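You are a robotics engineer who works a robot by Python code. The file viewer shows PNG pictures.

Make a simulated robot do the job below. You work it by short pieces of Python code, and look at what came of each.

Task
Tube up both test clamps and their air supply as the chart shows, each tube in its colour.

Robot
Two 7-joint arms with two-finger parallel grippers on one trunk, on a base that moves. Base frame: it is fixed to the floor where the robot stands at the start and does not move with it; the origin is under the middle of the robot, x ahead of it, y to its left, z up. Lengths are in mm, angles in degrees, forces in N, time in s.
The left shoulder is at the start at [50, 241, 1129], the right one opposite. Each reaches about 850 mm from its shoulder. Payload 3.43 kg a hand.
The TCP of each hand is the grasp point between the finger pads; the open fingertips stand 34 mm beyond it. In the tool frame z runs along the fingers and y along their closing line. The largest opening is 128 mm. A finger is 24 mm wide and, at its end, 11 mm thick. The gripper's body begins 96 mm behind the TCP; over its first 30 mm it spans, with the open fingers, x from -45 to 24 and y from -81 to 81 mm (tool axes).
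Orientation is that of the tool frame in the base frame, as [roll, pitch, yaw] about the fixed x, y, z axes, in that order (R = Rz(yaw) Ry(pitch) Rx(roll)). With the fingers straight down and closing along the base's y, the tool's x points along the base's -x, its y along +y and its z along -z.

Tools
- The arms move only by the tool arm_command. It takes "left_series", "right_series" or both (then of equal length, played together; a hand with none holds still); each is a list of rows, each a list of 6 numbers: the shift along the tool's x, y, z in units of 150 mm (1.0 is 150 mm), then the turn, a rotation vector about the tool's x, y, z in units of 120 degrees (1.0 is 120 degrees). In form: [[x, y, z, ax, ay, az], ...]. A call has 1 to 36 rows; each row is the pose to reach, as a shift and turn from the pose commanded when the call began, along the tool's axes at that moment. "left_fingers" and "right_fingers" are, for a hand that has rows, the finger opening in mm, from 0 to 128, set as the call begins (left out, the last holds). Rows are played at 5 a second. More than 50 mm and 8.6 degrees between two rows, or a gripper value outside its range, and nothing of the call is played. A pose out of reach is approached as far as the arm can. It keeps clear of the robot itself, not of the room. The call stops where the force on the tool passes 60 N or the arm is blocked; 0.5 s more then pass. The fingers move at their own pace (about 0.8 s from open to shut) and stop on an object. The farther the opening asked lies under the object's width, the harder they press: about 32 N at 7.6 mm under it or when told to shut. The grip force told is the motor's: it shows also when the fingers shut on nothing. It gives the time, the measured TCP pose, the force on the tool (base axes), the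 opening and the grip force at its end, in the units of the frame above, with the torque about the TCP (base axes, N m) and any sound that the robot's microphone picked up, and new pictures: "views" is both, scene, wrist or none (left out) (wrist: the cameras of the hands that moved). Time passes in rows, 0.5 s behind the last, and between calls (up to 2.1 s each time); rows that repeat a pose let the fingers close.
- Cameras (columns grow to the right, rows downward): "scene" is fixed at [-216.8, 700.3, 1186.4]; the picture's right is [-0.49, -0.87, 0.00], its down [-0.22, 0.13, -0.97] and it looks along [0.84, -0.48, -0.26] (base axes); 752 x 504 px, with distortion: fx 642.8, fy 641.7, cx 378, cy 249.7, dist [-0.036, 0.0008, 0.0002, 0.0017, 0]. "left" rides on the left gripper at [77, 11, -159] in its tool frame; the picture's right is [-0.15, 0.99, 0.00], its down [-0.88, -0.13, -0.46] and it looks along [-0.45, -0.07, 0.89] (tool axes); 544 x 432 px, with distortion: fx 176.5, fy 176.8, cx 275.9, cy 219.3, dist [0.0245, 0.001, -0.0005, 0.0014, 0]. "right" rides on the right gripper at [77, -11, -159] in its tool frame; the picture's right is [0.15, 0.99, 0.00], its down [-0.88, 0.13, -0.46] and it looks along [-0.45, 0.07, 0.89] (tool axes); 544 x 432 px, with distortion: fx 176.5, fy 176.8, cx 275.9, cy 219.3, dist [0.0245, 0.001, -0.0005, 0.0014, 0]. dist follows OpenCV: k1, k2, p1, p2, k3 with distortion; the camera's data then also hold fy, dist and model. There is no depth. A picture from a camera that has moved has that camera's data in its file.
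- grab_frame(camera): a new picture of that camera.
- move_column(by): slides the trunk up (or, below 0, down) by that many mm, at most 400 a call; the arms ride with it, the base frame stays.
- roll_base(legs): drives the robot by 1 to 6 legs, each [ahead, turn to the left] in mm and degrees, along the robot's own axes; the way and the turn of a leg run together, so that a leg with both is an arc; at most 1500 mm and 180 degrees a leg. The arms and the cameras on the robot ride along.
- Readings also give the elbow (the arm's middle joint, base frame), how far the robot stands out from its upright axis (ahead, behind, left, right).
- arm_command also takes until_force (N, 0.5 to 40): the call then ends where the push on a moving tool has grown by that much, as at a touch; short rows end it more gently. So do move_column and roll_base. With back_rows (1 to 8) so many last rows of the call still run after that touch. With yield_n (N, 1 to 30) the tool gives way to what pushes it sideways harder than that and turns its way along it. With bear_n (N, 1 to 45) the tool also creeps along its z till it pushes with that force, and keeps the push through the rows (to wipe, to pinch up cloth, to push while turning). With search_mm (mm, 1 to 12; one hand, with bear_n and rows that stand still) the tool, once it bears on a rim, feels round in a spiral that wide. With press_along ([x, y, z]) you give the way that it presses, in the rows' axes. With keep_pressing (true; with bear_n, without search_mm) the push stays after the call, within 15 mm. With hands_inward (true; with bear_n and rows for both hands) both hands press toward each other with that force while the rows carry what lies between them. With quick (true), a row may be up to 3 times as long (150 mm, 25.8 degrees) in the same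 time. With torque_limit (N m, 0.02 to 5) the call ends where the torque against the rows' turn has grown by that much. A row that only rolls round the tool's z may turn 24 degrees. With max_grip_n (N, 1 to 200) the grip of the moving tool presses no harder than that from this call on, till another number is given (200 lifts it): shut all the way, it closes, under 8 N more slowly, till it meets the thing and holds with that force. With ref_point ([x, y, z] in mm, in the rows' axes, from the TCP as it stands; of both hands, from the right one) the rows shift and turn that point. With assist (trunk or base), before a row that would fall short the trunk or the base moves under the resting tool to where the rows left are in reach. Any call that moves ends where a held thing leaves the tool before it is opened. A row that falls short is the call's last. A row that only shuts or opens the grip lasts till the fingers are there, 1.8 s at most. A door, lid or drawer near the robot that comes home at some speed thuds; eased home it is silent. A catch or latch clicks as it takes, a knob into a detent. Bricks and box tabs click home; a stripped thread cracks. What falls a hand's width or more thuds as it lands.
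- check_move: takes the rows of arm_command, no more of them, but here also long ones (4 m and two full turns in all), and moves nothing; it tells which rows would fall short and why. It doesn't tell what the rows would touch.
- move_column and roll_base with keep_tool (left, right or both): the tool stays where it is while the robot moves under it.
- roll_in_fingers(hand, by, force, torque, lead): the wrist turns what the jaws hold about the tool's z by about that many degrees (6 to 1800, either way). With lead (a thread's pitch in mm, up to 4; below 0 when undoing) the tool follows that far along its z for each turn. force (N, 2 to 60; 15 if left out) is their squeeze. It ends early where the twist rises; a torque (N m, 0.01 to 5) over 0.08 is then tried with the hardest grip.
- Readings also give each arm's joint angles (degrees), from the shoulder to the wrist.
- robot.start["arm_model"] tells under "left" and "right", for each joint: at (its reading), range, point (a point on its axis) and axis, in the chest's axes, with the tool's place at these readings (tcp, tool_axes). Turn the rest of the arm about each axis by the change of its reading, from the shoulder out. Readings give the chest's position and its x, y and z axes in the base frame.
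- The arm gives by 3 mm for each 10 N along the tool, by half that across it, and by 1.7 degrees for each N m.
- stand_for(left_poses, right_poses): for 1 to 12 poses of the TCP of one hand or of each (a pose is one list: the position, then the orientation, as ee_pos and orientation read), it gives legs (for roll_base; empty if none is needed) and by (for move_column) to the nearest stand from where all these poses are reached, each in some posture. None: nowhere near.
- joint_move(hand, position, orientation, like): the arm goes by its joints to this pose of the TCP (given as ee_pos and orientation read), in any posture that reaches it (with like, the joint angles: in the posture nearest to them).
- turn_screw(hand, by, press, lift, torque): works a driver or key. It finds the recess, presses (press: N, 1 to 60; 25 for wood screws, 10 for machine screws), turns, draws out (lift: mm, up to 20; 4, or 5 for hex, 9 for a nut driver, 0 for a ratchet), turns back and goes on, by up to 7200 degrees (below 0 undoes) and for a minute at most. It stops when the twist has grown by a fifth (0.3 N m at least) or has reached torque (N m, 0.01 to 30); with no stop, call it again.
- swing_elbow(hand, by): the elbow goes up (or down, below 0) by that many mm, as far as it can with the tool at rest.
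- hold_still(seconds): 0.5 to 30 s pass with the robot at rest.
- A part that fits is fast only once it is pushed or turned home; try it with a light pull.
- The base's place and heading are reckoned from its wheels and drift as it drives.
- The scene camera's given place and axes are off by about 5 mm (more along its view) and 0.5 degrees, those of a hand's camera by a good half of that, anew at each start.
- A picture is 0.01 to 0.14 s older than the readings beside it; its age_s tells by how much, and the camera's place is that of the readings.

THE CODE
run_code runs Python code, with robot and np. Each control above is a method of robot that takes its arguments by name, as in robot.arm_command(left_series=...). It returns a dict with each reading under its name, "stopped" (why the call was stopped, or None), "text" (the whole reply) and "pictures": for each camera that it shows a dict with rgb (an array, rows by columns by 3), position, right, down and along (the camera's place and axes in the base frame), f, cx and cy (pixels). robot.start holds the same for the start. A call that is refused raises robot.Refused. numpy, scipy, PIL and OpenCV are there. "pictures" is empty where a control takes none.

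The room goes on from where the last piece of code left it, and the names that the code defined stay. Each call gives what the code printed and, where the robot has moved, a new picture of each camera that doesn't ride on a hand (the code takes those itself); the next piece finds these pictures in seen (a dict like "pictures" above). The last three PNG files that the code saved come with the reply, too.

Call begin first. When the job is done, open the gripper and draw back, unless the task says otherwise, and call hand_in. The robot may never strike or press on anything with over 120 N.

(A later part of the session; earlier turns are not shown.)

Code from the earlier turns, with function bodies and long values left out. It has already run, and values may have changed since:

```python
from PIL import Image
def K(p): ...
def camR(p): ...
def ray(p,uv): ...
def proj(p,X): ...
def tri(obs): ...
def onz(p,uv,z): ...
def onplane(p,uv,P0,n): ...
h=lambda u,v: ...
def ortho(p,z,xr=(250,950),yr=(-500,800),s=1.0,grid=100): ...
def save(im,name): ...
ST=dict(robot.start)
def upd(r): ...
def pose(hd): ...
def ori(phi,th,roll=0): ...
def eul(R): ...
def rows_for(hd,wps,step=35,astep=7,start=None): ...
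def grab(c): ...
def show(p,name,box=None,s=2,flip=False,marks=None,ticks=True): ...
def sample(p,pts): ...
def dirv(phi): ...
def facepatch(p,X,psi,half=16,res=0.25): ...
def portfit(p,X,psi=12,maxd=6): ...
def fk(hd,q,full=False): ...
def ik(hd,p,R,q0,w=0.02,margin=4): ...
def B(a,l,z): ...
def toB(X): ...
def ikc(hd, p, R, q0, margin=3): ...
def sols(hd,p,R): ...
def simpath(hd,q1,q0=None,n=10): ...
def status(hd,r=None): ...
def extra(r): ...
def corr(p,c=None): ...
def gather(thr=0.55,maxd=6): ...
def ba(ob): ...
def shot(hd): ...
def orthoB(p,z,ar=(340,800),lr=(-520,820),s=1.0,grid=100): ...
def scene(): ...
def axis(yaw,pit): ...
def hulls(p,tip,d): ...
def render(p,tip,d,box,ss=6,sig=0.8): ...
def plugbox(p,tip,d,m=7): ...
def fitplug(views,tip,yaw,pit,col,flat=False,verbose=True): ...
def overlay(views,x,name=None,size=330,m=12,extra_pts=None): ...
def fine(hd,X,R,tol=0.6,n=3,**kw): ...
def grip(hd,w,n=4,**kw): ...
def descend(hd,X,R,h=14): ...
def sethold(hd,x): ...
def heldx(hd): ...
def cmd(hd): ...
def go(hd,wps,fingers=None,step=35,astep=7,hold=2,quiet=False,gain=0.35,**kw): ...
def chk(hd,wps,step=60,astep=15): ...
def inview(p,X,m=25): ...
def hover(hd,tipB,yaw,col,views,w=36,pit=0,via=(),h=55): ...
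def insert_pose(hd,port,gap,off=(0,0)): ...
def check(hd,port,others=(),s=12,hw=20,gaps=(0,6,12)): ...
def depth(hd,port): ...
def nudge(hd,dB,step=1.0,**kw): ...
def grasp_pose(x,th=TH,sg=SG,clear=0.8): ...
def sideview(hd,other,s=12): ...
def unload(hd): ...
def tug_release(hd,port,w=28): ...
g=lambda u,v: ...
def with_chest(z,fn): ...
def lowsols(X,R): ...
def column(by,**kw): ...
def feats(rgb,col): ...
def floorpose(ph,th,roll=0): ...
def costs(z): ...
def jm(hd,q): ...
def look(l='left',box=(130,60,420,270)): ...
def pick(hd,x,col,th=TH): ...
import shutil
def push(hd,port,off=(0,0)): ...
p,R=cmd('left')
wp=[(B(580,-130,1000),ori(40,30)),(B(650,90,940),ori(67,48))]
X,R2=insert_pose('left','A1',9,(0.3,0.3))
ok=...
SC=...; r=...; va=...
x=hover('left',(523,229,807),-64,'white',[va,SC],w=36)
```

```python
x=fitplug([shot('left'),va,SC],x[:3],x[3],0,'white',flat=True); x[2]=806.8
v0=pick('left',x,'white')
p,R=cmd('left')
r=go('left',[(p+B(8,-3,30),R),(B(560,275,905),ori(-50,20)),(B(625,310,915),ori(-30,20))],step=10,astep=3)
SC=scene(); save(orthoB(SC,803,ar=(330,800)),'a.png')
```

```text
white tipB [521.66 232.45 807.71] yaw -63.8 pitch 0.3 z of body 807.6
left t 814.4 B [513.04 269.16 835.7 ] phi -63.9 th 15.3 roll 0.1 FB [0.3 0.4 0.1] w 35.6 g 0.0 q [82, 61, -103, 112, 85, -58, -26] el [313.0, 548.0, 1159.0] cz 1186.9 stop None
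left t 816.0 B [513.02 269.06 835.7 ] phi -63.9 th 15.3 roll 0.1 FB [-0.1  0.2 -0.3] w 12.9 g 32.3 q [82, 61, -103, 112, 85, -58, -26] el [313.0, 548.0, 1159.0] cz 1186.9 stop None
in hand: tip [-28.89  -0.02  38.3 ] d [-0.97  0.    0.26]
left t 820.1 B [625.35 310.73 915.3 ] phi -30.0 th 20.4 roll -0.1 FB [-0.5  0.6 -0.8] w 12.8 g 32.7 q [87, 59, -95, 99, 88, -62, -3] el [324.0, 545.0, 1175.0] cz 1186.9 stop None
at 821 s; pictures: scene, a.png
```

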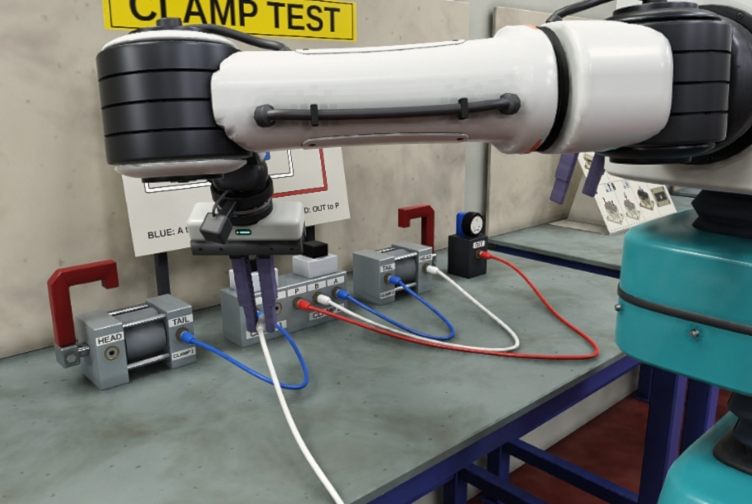

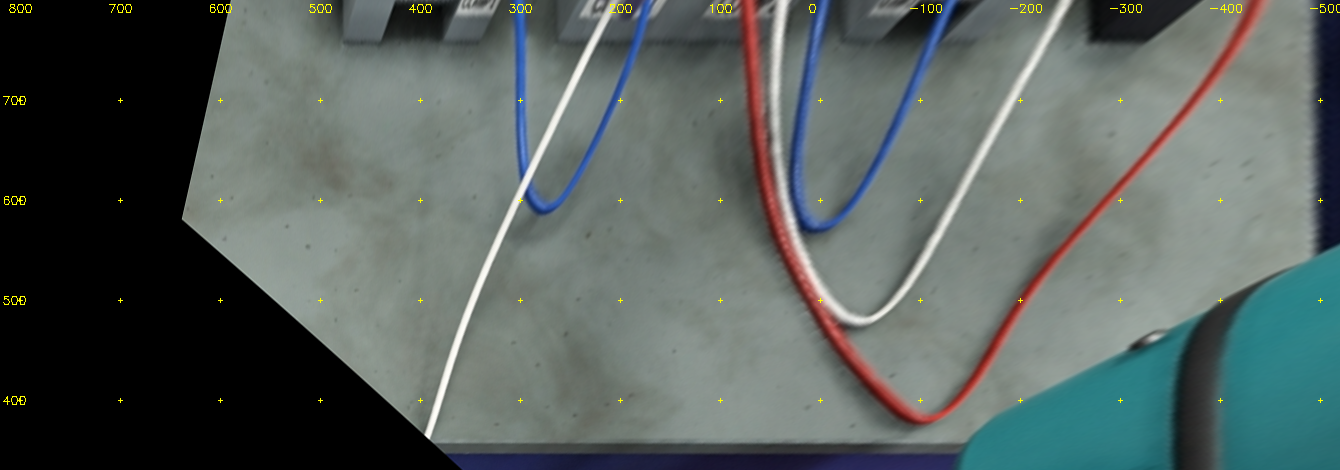

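```python
X,R2=insert_pose('left','H1',25)
r=go('left',[(B(660,420,905),ori(0,17)),(X,R2)],step=10,astep=3,until_force=6)
wp=[(B(580,-80,1000),ori(40,30)),(B(620,270,945),ori(66,56))]; r=chk('right',wp)
if 'every row' in r['text']: r=go('right',wp,fingers=100)
v,vo=sideview('left','right'); shutil.copy('a.png','b.png')
X,R2=insert_pose('left','H1',9,(0.3,0.3)); r=go('left',[(X,R2)],step=8,until_force=5)
vs=check('left','H1',['right','scene'],s=12)
```

```text
left t 831.2 B [699.04 456.87 878.2 ] phi 12.9 th 15.0 roll 0.2 FB [-0.9  0.4 -0.2] w 12.8 g 32.0 q [82, 53, -93, 70, 84, -66, 18] el [352.0, 524.0, 1162.0] cz 1186.9 stop None
every row is in reach
right t 836.3 B [619.28 269.45 946.4 ] phi 66.0 th 56.0 roll -0.2 FB [ 0.5 -0.7 -0.1] w 100.0 g 0.0 q [70, 1, -87, 84, 34, -44, 44] el [440.0, -179.0, 1083.0] cz 1186.5 stop None
left pred tip, back [281.71 223.27 276.83 194.23]
right pred tip, back [279.48 188.75 297.06 187.56]
left t 837.8 B [715.36 458.26 878.9 ] phi 12.9 th 15.0 roll 0.2 FB [-0.5  0.4 -0.8] w 12.8 g 31.7 q [85, 50, -98, 64, 88, -64, 16] el [365.0, 512.0, 1168.0] cz 1186.5 stop None
left port seen-pred [0.   0.   1.25] 0.35 pred tip px [281.3  222.54]
right port seen-pred [-0.   -0.75  1.  ] 0.43 pred tip px [274.08 189.57]
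scene port seen-pred [ 0.  -2.5 -1.5] -0.26 pred tip px [112.43 354.74]
at 839 s; pictures: scene, b.png, a.png
```

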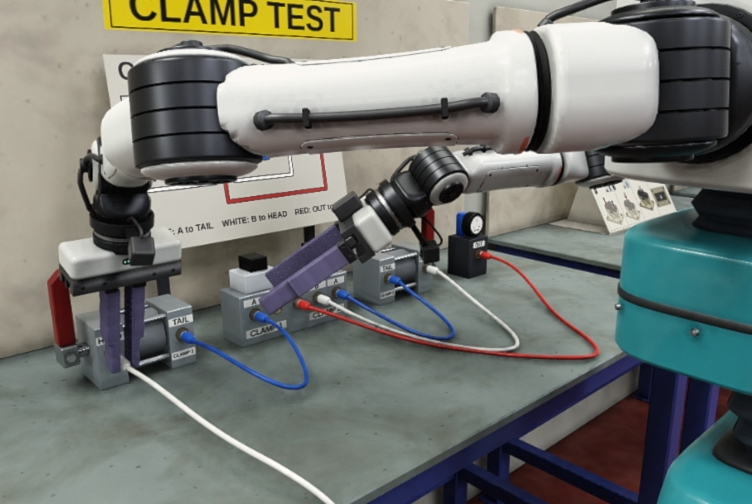

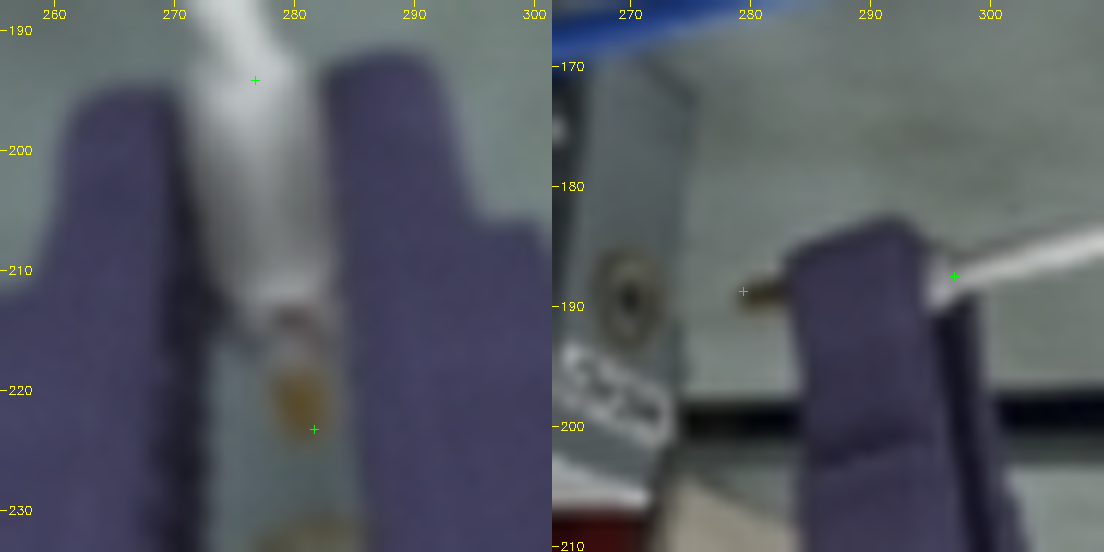

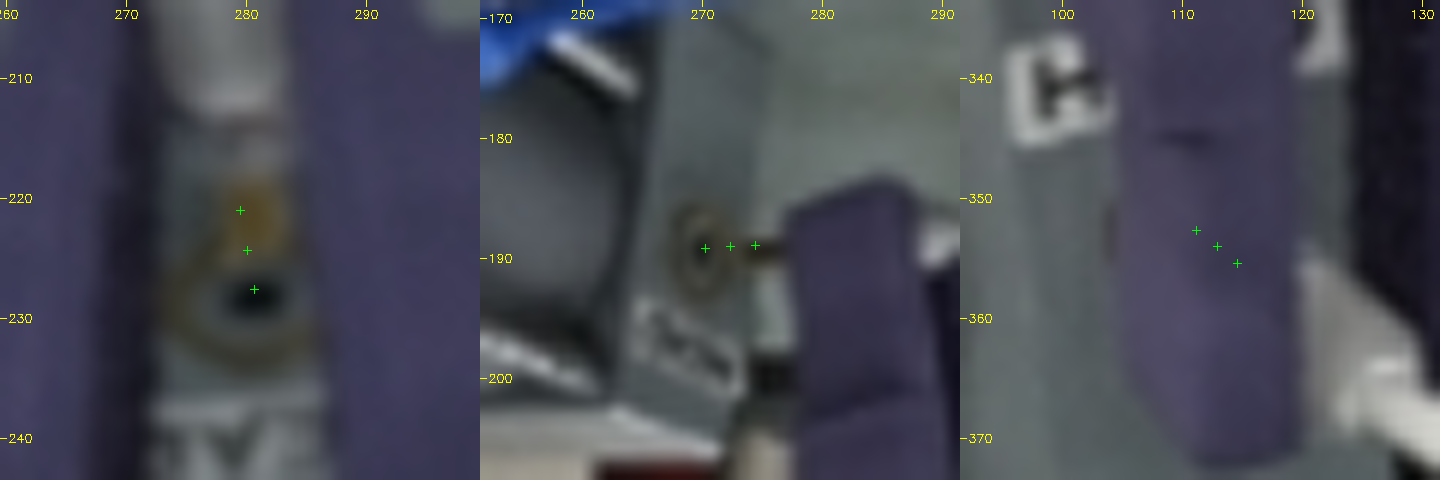

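```python
ok=push('left','H1',(-1.0,0.2)); print(ok)
if ok: ok=tug_release('left','H1')
if ok:
    r=go('right',[(B(580,-80,1000),ori(40,30)),(B(560,-330,1020),ori(13,15))],quiet=True)
    r=go('left',[(B(560,450,950),ori(13,10)),(B(400,440,920),ori(13,0))],fingers=60)
    va=shot('left'); show(va,'a.png',box=(100,0,450,270),s=2.5)
```

```text
left t 842.1 B [727.51 456.2  878.7 ] phi 12.7 th 14.5 roll 0.0 FB [-3.  -0.4 -2.2] w 12.8 g 31.7 q [84, 46, -97, 58, 89, -65, 13] el [378.0, 497.0, 1166.0] cz 1186.5 stop None
  tip vs port (depth, left, up) [ 2.13 -0.29  0.29]
NOT ENTERED
False
at 842 s; pictures: scene
```

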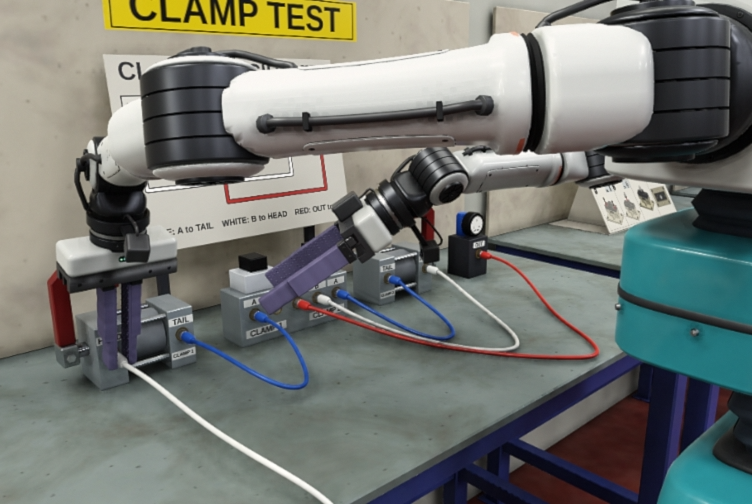

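```python
r=nudge('left',(4,0,-0.3),until_force=8); d=depth('left','H1')
ok=False
if d[0]>3.5:
    r=nudge('left',(17-d[0],0,0),step=1.2,until_force=22); depth('left','H1'); ok='snap' in r['text']
if ok: ok=tug_release('left','H1')
if ok:
    r=go('right',[(B(580,-80,1000),ori(40,30)),(B(560,-330,1020),ori(13,15))],quiet=True)
    r=go('left',[(B(560,450,950),ori(13,10)),(B(400,440,920),ori(13,0))],fingers=60)
    va=shot('left'); show(va,'a.png',box=(100,0,450,270),s=2.5)
```

```text
left t 843.9 B [732.56 457.2  878.4 ] phi 12.7 th 14.3 roll -0.0 FB [-6.8 -0.7  0.8] w 12.8 g 32.3 q [84, 45, -97, 56, 90, -65, 12] el [381.0, 492.0, 1167.0] cz 1186.5 stop None
  tip vs port (depth, left, up) [ 7.07  0.7  -0.14]
left t 846.5 B [739.55 455.49 878.1 ] phi 12.7 th 13.9 roll 0.0 FB [-13.7  -1.7   0.7] w 12.8 g 31.9 q [84, 43, -96, 52, 90, -66, 10] el [389.0, 484.0, 1159.0] cz 1188.5 stop None
   >> heard: snap
  tip vs port (depth, left, up) [13.86 -1.   -0.7 ]
left t 848.3 B [739.16 455.58 877.8 ] phi 12.6 th 14.4 roll -0.1 FB [-2.3 -0.5 -4.6] w 12.8 g 31.6 q [84, 44, -96, 54, 90, -65, 11] el [384.0, 489.0, 1164.0] cz 1188.3 stop None
left t 849.2 B [739.04 455.5  877.7 ] phi 12.8 th 14.6 roll 0.1 FB [ 0.7  0.1 -2.6] w 12.8 g 31.8 q [84, 44, -96, 54, 90, -65, 11] el [385.0, 489.0, 1165.0] cz 1188.4 stop None
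  tip vs port (depth, left, up) [13.72 -0.85 -0.64]
left t 850.8 B [737.83 456.91 879.1 ] phi 12.8 th 15.2 roll -0.0 FB [ 7.1  0.6 -4.7] w 12.8 g 32.5 q [84, 45, -96, 56, 89, -64, 12] el [380.0, 492.0, 1161.0] cz 1187.7 stop None
  tip vs port (depth, left, up) [12.81  0.49  1.15]
pull force 7.1195263757244005 moved -0.9068656727040647
left t 852.1 B [737.95 456.99 879.4 ] phi 12.8 th 14.8 roll -0.1 FB [-0.4  0.5 -1.9] w 12.8 g 31.7 q [84, 44, -96, 55, 89, -65, 11] el [386.0, 489.0, 1161.0] cz 1188.3 stop None
left t 853.4 B [740.02 456.62 878.7 ] phi 12.8 th 14.8 roll -0.1 FB [ 0.5 -0.2  0.1] w 27.9 g 0.1 q [84, 44, -96, 54, 89, -65, 11] el [386.0, 491.0, 1162.0] cz 1188.3 stop None
left t 855.4 B [698.49 456.28 943.4 ] phi 12.8 th 14.8 roll 0.0 FB [-0.3 -0.   1. ] w 27.9 g 0.0 q [91, 55, -94, 72, 87, -72, 19] el [346.0, 529.0, 1191.0] cz 1188.3 stop None
left t 862.2 B [398.04 437.58 918.7 ] phi 13.2 th 0.3 roll 0.4 FB [-0.1 -0.4 -1.1] w 59.9 g 0.0 q [86, 94, -93, 131, 85, -84, 37] el [146.0, 599.0, 1184.0] cz 1185.3 stop None
at 862 s; pictures: scene, a.png
```

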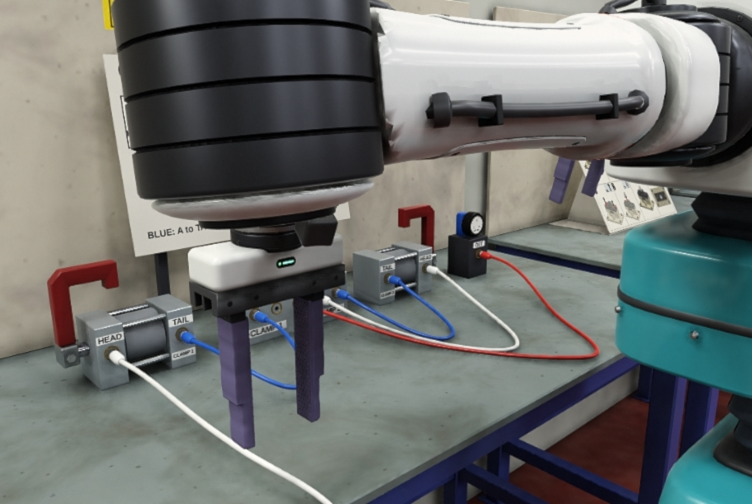

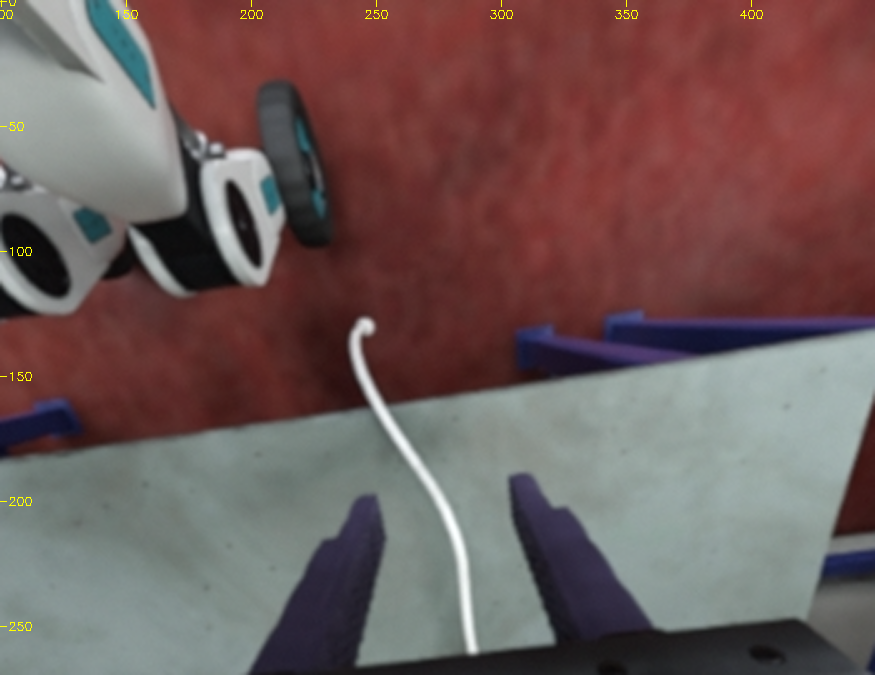

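```python
SC=scene()
for uv in [(250.5,162),(256,172),(265,185),(275,199),(283,217)]: print(toB(onz(va,uv,803)))
for uv in [(330,502),(310,488),(290,477),(260,460)]: print('s',toB(onz(SC,uv,803)))
save(orthoB(va,803,(330,520),(340,520),3,20),'a.png')
```

```text
[360.58 401.34 803.  ]
[376.2  406.68 803.  ]
[398.24 416.98 803.  ]
[423.9  429.42 803.  ]
[458.85 438.54 803.  ]
s [370.87 398.99 803.  ]
s [401.71 399.79 803.  ]
s [430.42 403.71 803.  ]
s [477.43 409.57 803.  ]
at 862 s; pictures: a.png
```

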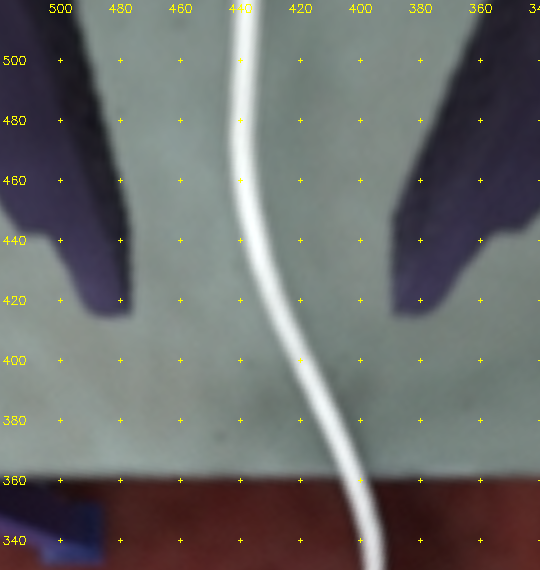

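```python
R=ori(36,0)
r=go('left',[(B(381,408,875),R)],fingers=34,step=15,astep=4,hold=3)
r=go('left',[(B(381,408,837),R)],step=4,until_force=5)
assert pose('left')[0][2]<839
grip('left',0,n=8,max_grip_n=16)
assert 4<ST['left_gripper_width']<8
r=go('left',[(B(400,412,900),R),(B(480,420,1020),ori(25,10)),(B(580,425,1110),ori(15,15)),(B(650,430,1140),ori(13,15))],step=14,astep=3,until_force=6)
SC=scene(); show(SC,'a.png',box=(60,200,460,504),s=2.5)
```

```text
left t 864.1 B [382.2  406.95 873.8 ] phi 36.1 th -0.1 roll -0.0 FB [ 0.   0.1 -0.5] w 33.9 g 0.0 q [80, 92, -98, 135, 77, -77, 68] el [160.0, 599.0, 1185.0] cz 1185.3 stop None
left t 866.7 B [380.93 407.24 836.8 ] phi 36.1 th -0.1 roll -0.0 FB [ 0.2  0.8 -0.1] w 33.9 g 0.0 q [75, 89, -101, 132, 72, -71, 70] el [175.0, 596.0, 1176.0] cz 1185.3 stop None
left t 870.1 B [380.38 407.98 837.1 ] phi 36.1 th -0.2 roll 0.1 FB [0.1 1.1 0.6] w 5.4 g 16.9 q [75, 89, -101, 132, 72, -71, 70] el [175.0, 596.0, 1176.0] cz 1185.3 stop None
left t 887.9 B [ 650.18  430.31 1139.  ] phi 13.3 th 15.0 roll -0.1 FB [ 0.1  0.8 -0.5] w 5.5 g 16.6 q [103, 55, -77, 80, 87, -102, 24] el [339.0, 533.0, 1238.0] cz 1190.0 stop None
at 889 s; pictures: scene, a.png
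```

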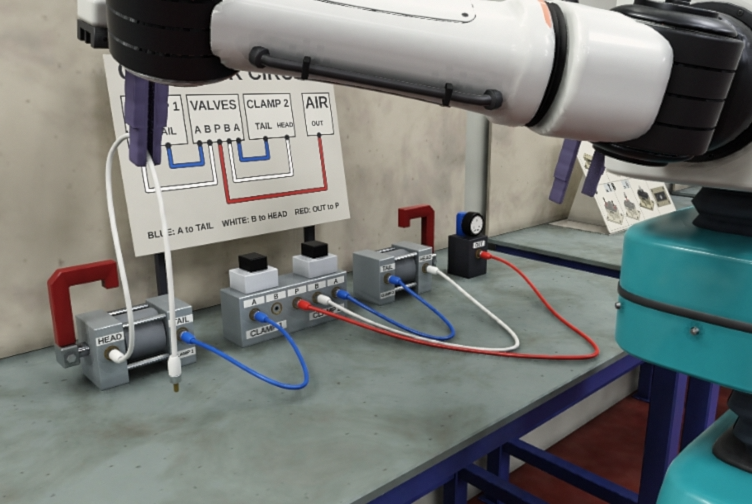

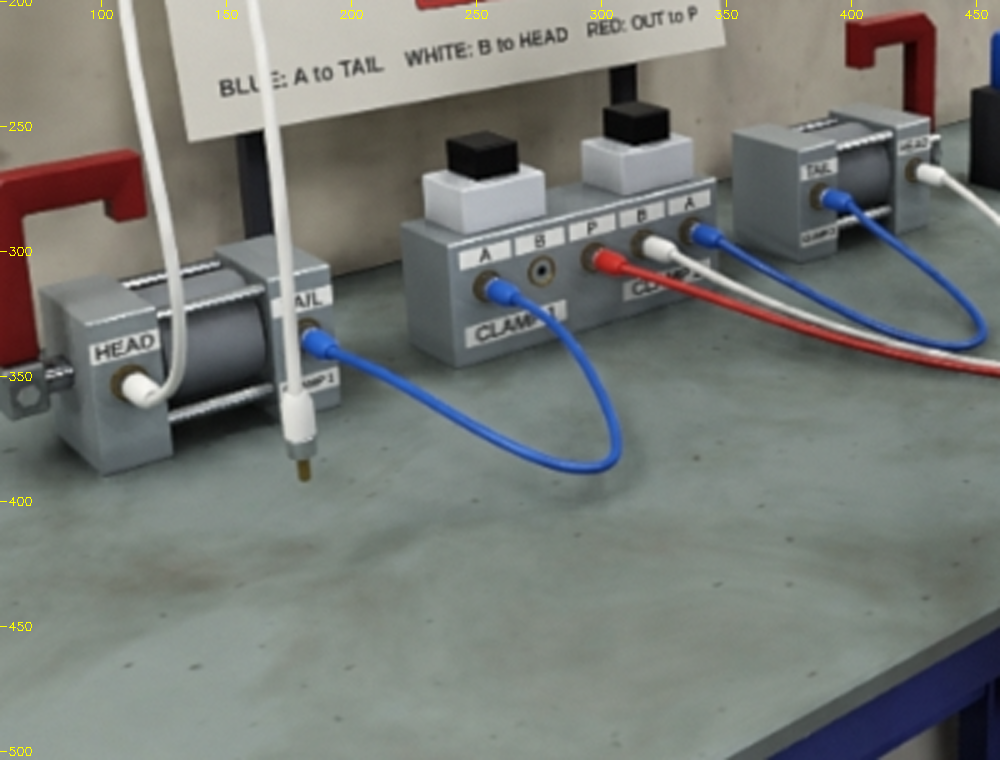

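```python
r=go('left',[(B(610,370,1138),ori(13,12)),(B(590,345,1132),ori(13,10))],step=8,hold=6,until_force=5)
r=go('left',[(B(590,390,1108),ori(13,8)),(B(580,450,1088),ori(13,6)),(B(560,520,1040),ori(13,4)),(B(540,580,960),ori(13,2)),(B(525,620,870),ori(13,0)),(B(522,622,845),ori(13,0))],step=14,astep=3)
v=shot('left'); SC=scene(); save(np.hstack([orthoB(q,803,(330,800),(160,760),1,100) for q in (SC,v)]),'a.png')
```

```text
left t 897.1 B [ 589.34  345.65 1132.  ] phi 13.0 th 10.2 roll 0.1 FB [ 0.8  0.4 -2. ] w 5.5 g 16.5 q [105, 54, -78, 96, 94, -106, 43] el [342.0, 526.0, 1242.0] cz 1185.3 stop None
left t 905.1 B [521.41 621.07 846.5 ] phi 13.1 th -0.1 roll -0.2 FB [-0.2 -0.1  0.8] w 5.5 g 16.7 q [72, 77, -87, 74, 91, -75, -3] el [238.0, 585.0, 1160.0] cz 1186.6 stop None
at 906 s; pictures: scene, a.png
```

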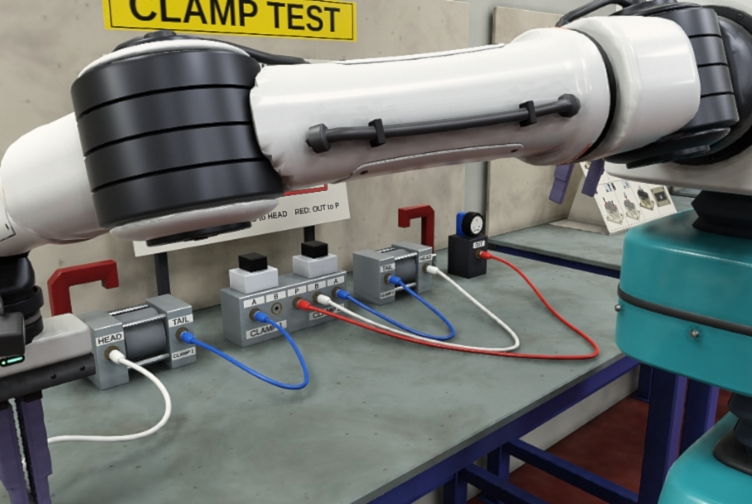

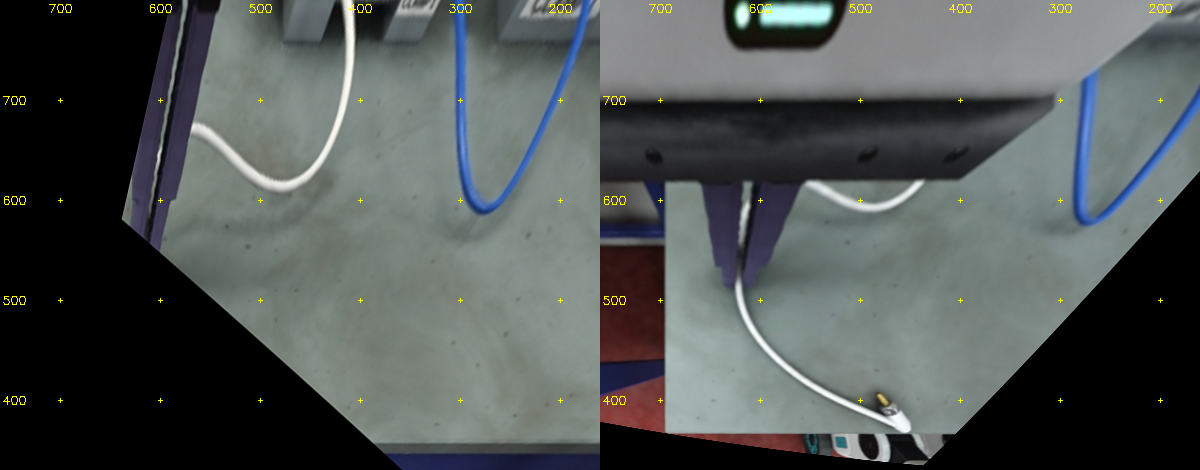

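```python
r=go('left',[(B(560,600,900),ori(25,0)),(B(610,520,1040),ori(55,5)),(B(610,420,1132),ori(85,8))],step=14,astep=3,hold=6)
SC=scene(); a=show(SC,None,box=(60,250,360,504),s=2)
r=go('left',[(B(585,380,1130),ori(95,8))],step=8,hold=6,until_force=5)
r=go('left',[(B(580,430,1106),ori(95,8)),(B(575,490,1080),ori(95,6)),(B(565,550,1030),ori(92,4))],step=12,astep=3)
SC=scene(); b=show(SC,None,box=(60,250,360,504),s=2); save(np.hstack([a,b]),'a.png')
```

```text
left t 912.9 B [ 608.86  420.59 1130.8 ] phi 84.6 th 8.0 roll -0.2 FB [-1.   0.1 -0.8] w 5.5 g 17.2 q [110, 51, -88, 80, 91, -111, 100] el [348.0, 515.0, 1257.0] cz 1185.3 stop None
left t 917.0 B [ 585.53  381.41 1129.  ] phi 94.8 th 8.2 roll 0.1 FB [-0.3  0.6 -0.6] w 5.5 g 17.1 q [119, 50, -100, 87, 100, -108, 118] el [342.0, 512.0, 1287.0] cz 1186.6 stop None
left t 921.6 B [ 564.1   550.35 1029.5 ] phi 92.3 th 3.9 roll -0.1 FB [-0.6 -0.2  0.3] w 5.5 g 16.6 q [111, 70, -103, 82, 92, -97, 90] el [264.0, 575.0, 1224.0] cz 1186.6 stop None
at 922 s; pictures: scene, a.png
```

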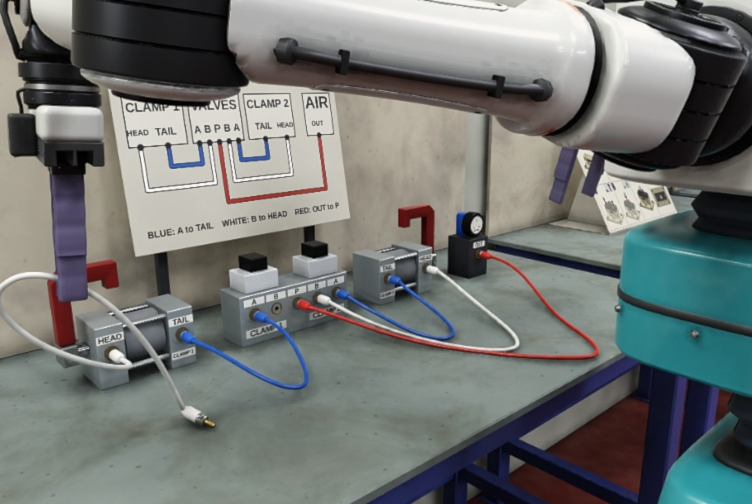

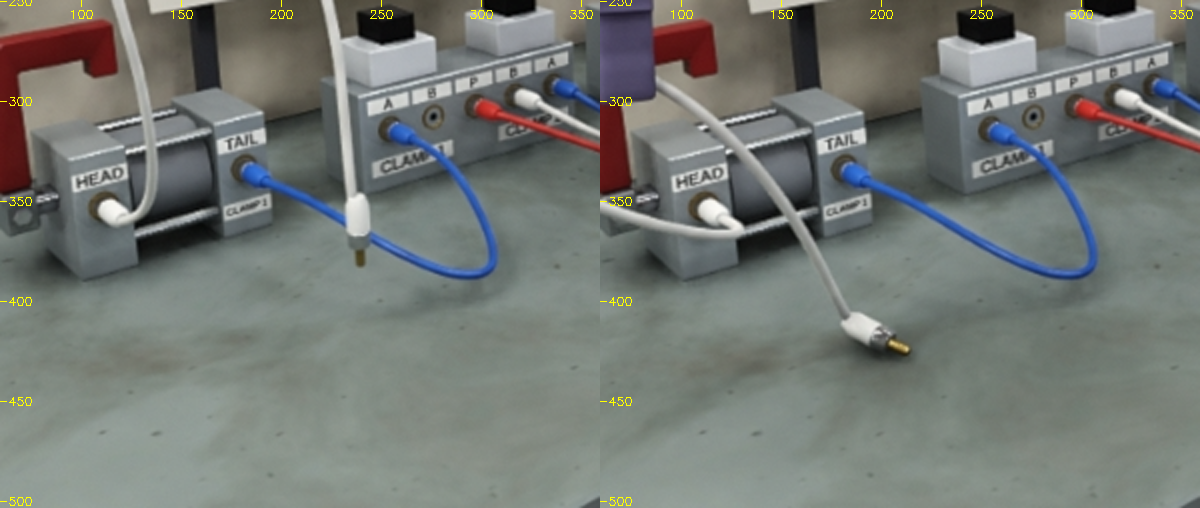

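```python
import inspect
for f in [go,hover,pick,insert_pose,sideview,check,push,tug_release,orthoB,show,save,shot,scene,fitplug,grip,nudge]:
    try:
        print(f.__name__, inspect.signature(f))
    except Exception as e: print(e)
status()
SC=scene()
va=shot('left')
show(SC,'a.png',None,2) if False else None
from PIL import Image
Image.fromarray(SC['rgb']).resize((1504,1008),Image.LANCZOS).save('a.png')
Image.fromarray(va['rgb']).resize((1088,864),Image.LANCZOS).save('b.png')
```

```text
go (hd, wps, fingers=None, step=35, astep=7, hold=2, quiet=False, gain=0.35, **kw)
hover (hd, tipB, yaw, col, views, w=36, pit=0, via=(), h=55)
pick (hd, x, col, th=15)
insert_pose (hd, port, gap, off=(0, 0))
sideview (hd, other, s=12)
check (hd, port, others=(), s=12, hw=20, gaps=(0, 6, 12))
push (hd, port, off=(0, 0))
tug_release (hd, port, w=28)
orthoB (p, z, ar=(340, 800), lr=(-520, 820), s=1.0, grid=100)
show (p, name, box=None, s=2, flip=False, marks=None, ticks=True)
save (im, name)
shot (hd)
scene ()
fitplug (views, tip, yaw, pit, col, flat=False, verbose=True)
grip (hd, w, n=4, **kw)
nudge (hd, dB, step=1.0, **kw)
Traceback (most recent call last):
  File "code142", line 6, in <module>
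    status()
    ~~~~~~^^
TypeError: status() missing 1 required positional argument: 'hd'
at 922 s; pictures: none, as the robot has not moved
```

```python
try:
    status('left')
except Exception as e: print(e)
SC=scene()
va=shot('left')
from PIL import Image
Image.fromarray(SC['rgb']).resize((1504,1008),Image.LANCZOS).save('a.png')
Image.fromarray(va['rgb']).resize((1088,864),Image.LANCZOS).save('b.png')
X,R=pose('left'); print(toB(X))
```

```text
left t 921.6 B [ 564.1   550.35 1029.5 ] phi 92.3 th 3.9 roll -0.1 FB [-0.6 -0.2  0.3] w 5.5 g 16.6 q [111, 70, -103, 82, 92, -97, 90] el [264.0, 575.0, 1224.0] cz 1186.6 stop None
[ 564.1   550.35 1029.5 ]
at 926 s; pictures: a.png, b.png
```

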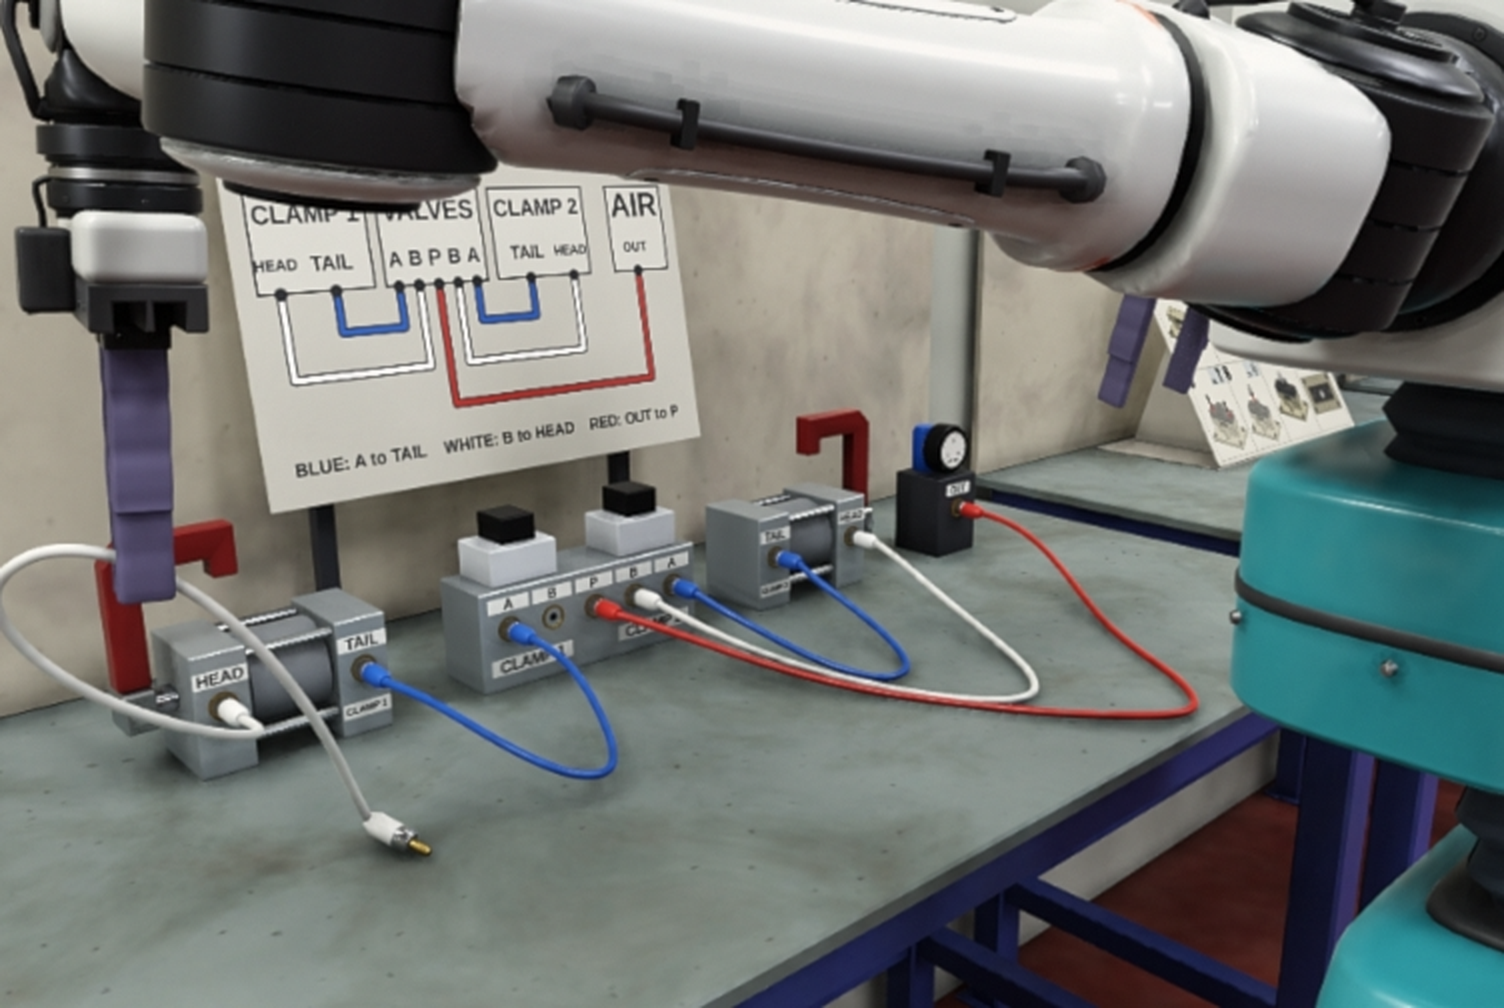

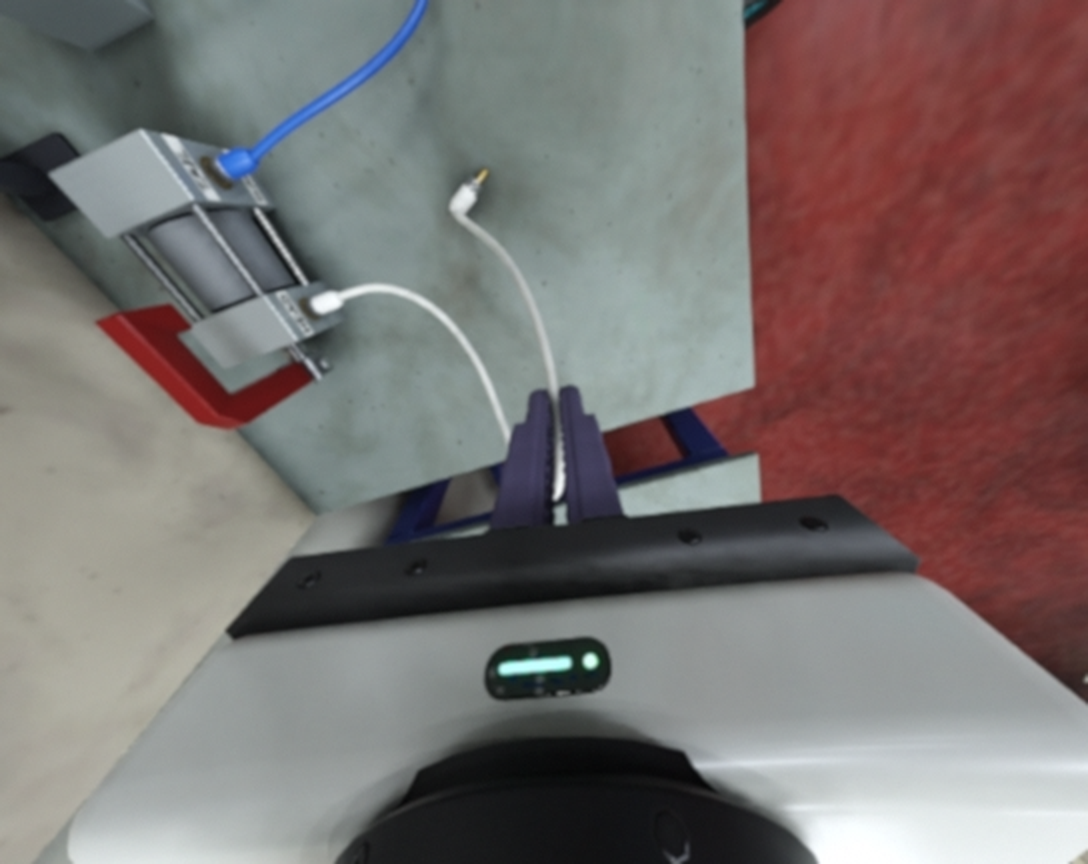

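```python
wps=[(B(555,570,930),ori(95,4))]
print(chk('left',wps))
go('left',wps,step=15,astep=4)
SC=scene()
va=shot('left')
Image.fromarray(SC['rgb']).resize((1504,1008),Image.LANCZOS).save('a.png')
Image.fromarray(va['rgb']).resize((1088,864),Image.LANCZOS).save('b.png')
```

```text
every row is in reach
{'stopped': None, 'text': 'every row is in reach', 'every row is in reach': '', 'pictures': {}}
left t 930.5 B [555.21 569.32 930.1 ] phi 95.0 th 3.9 roll -0.1 FB [-1.  -1.  -1.9] w 5.5 g 16.7 q [99, 74, -106, 83, 89, -84, 92] el [256.0, 583.0, 1198.0] cz 1186.6 stop None
at 930 s; pictures: scene, a.png, b.png
```

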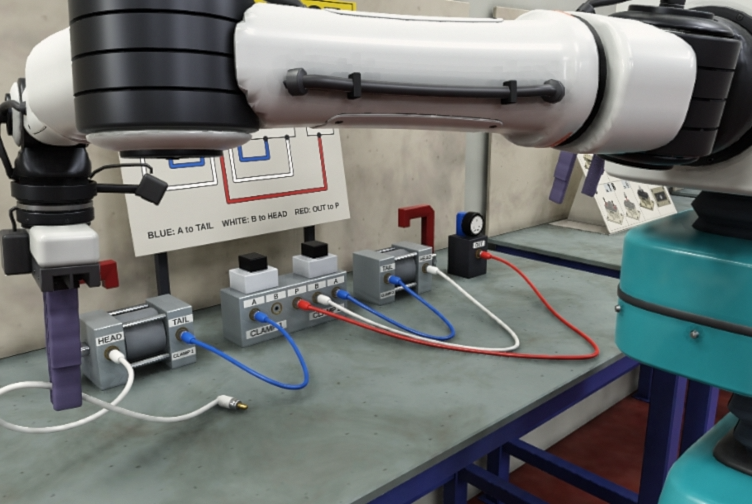

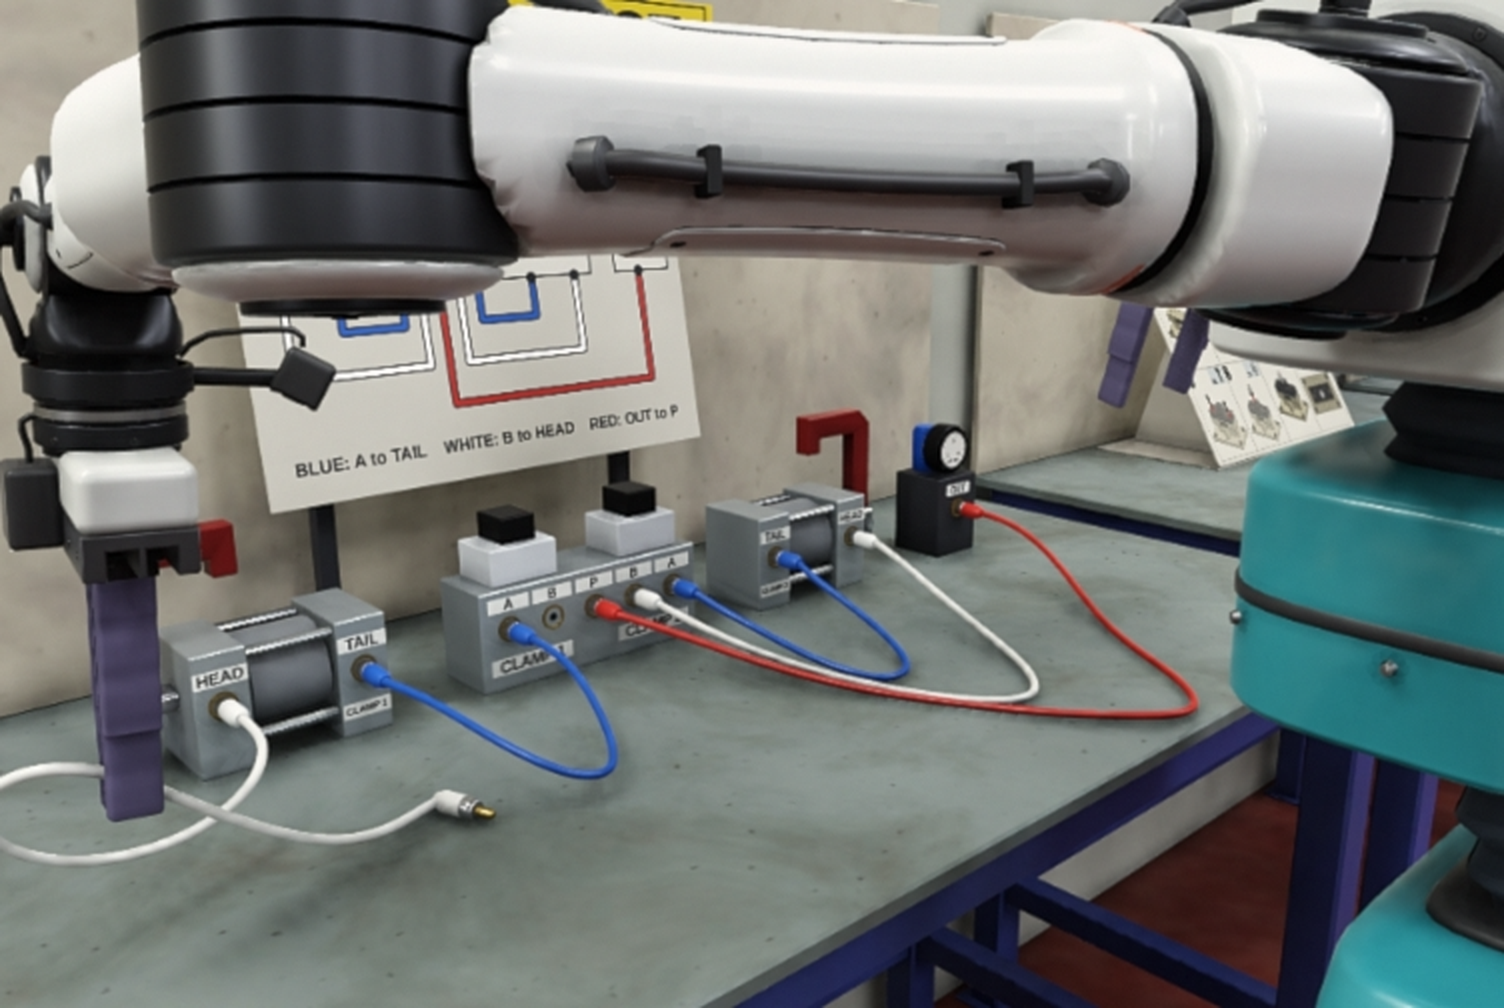

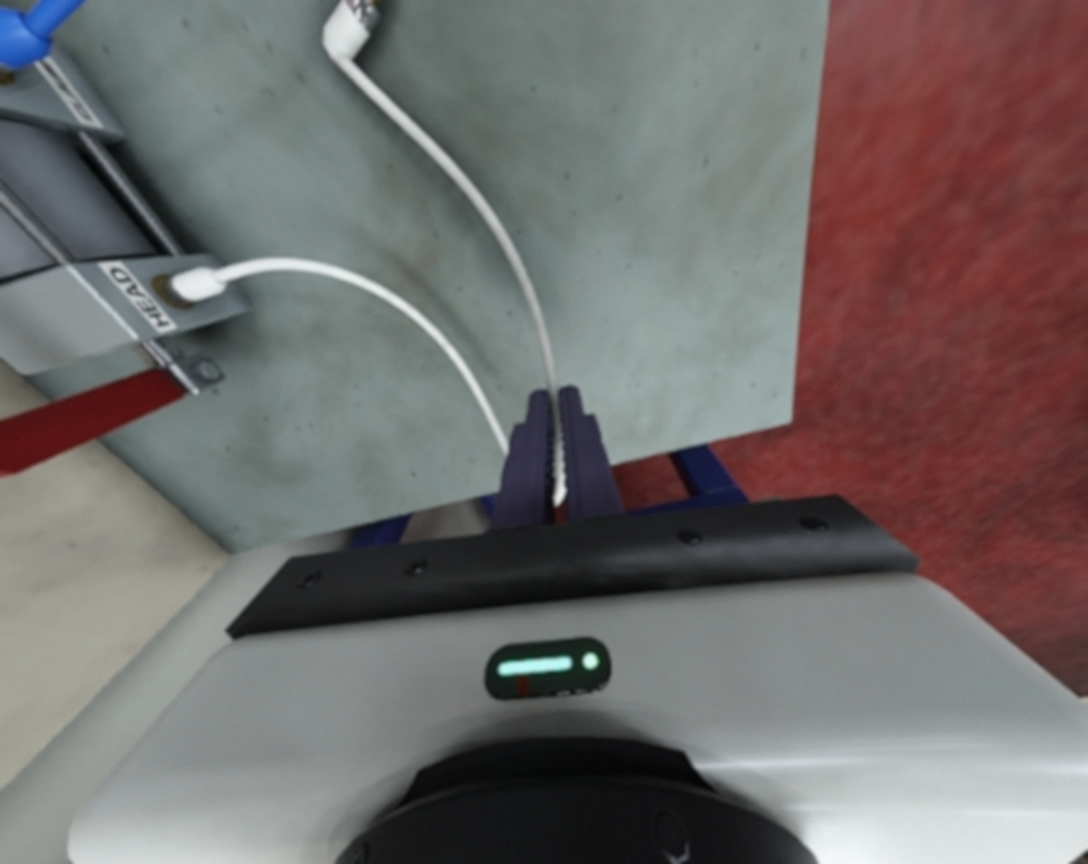

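```python
wps=[(B(505,575,875),ori(105,4))]
print(chk('left',wps)['text'])
go('left',wps,step=12,astep=4)
SC=scene()
va=shot('left')
Image.fromarray(SC['rgb']).resize((1504,1008),Image.LANCZOS).save('a.png')
Image.fromarray(va['rgb']).resize((1088,864),Image.LANCZOS).save('b.png')
```

```text
every row is in reach
every row is in reach
left t 932.3 B [503.79 575.45 876.3 ] phi 104.8 th 4.1 roll 0.3 FB [-0.7  0.4  0.3] w 5.5 g 16.8 q [94, 82, -108, 92, 86, -77, 104] el [217.0, 591.0, 1185.0] cz 1186.6 stop None
at 932 s; pictures: scene, a.png, b.png
```

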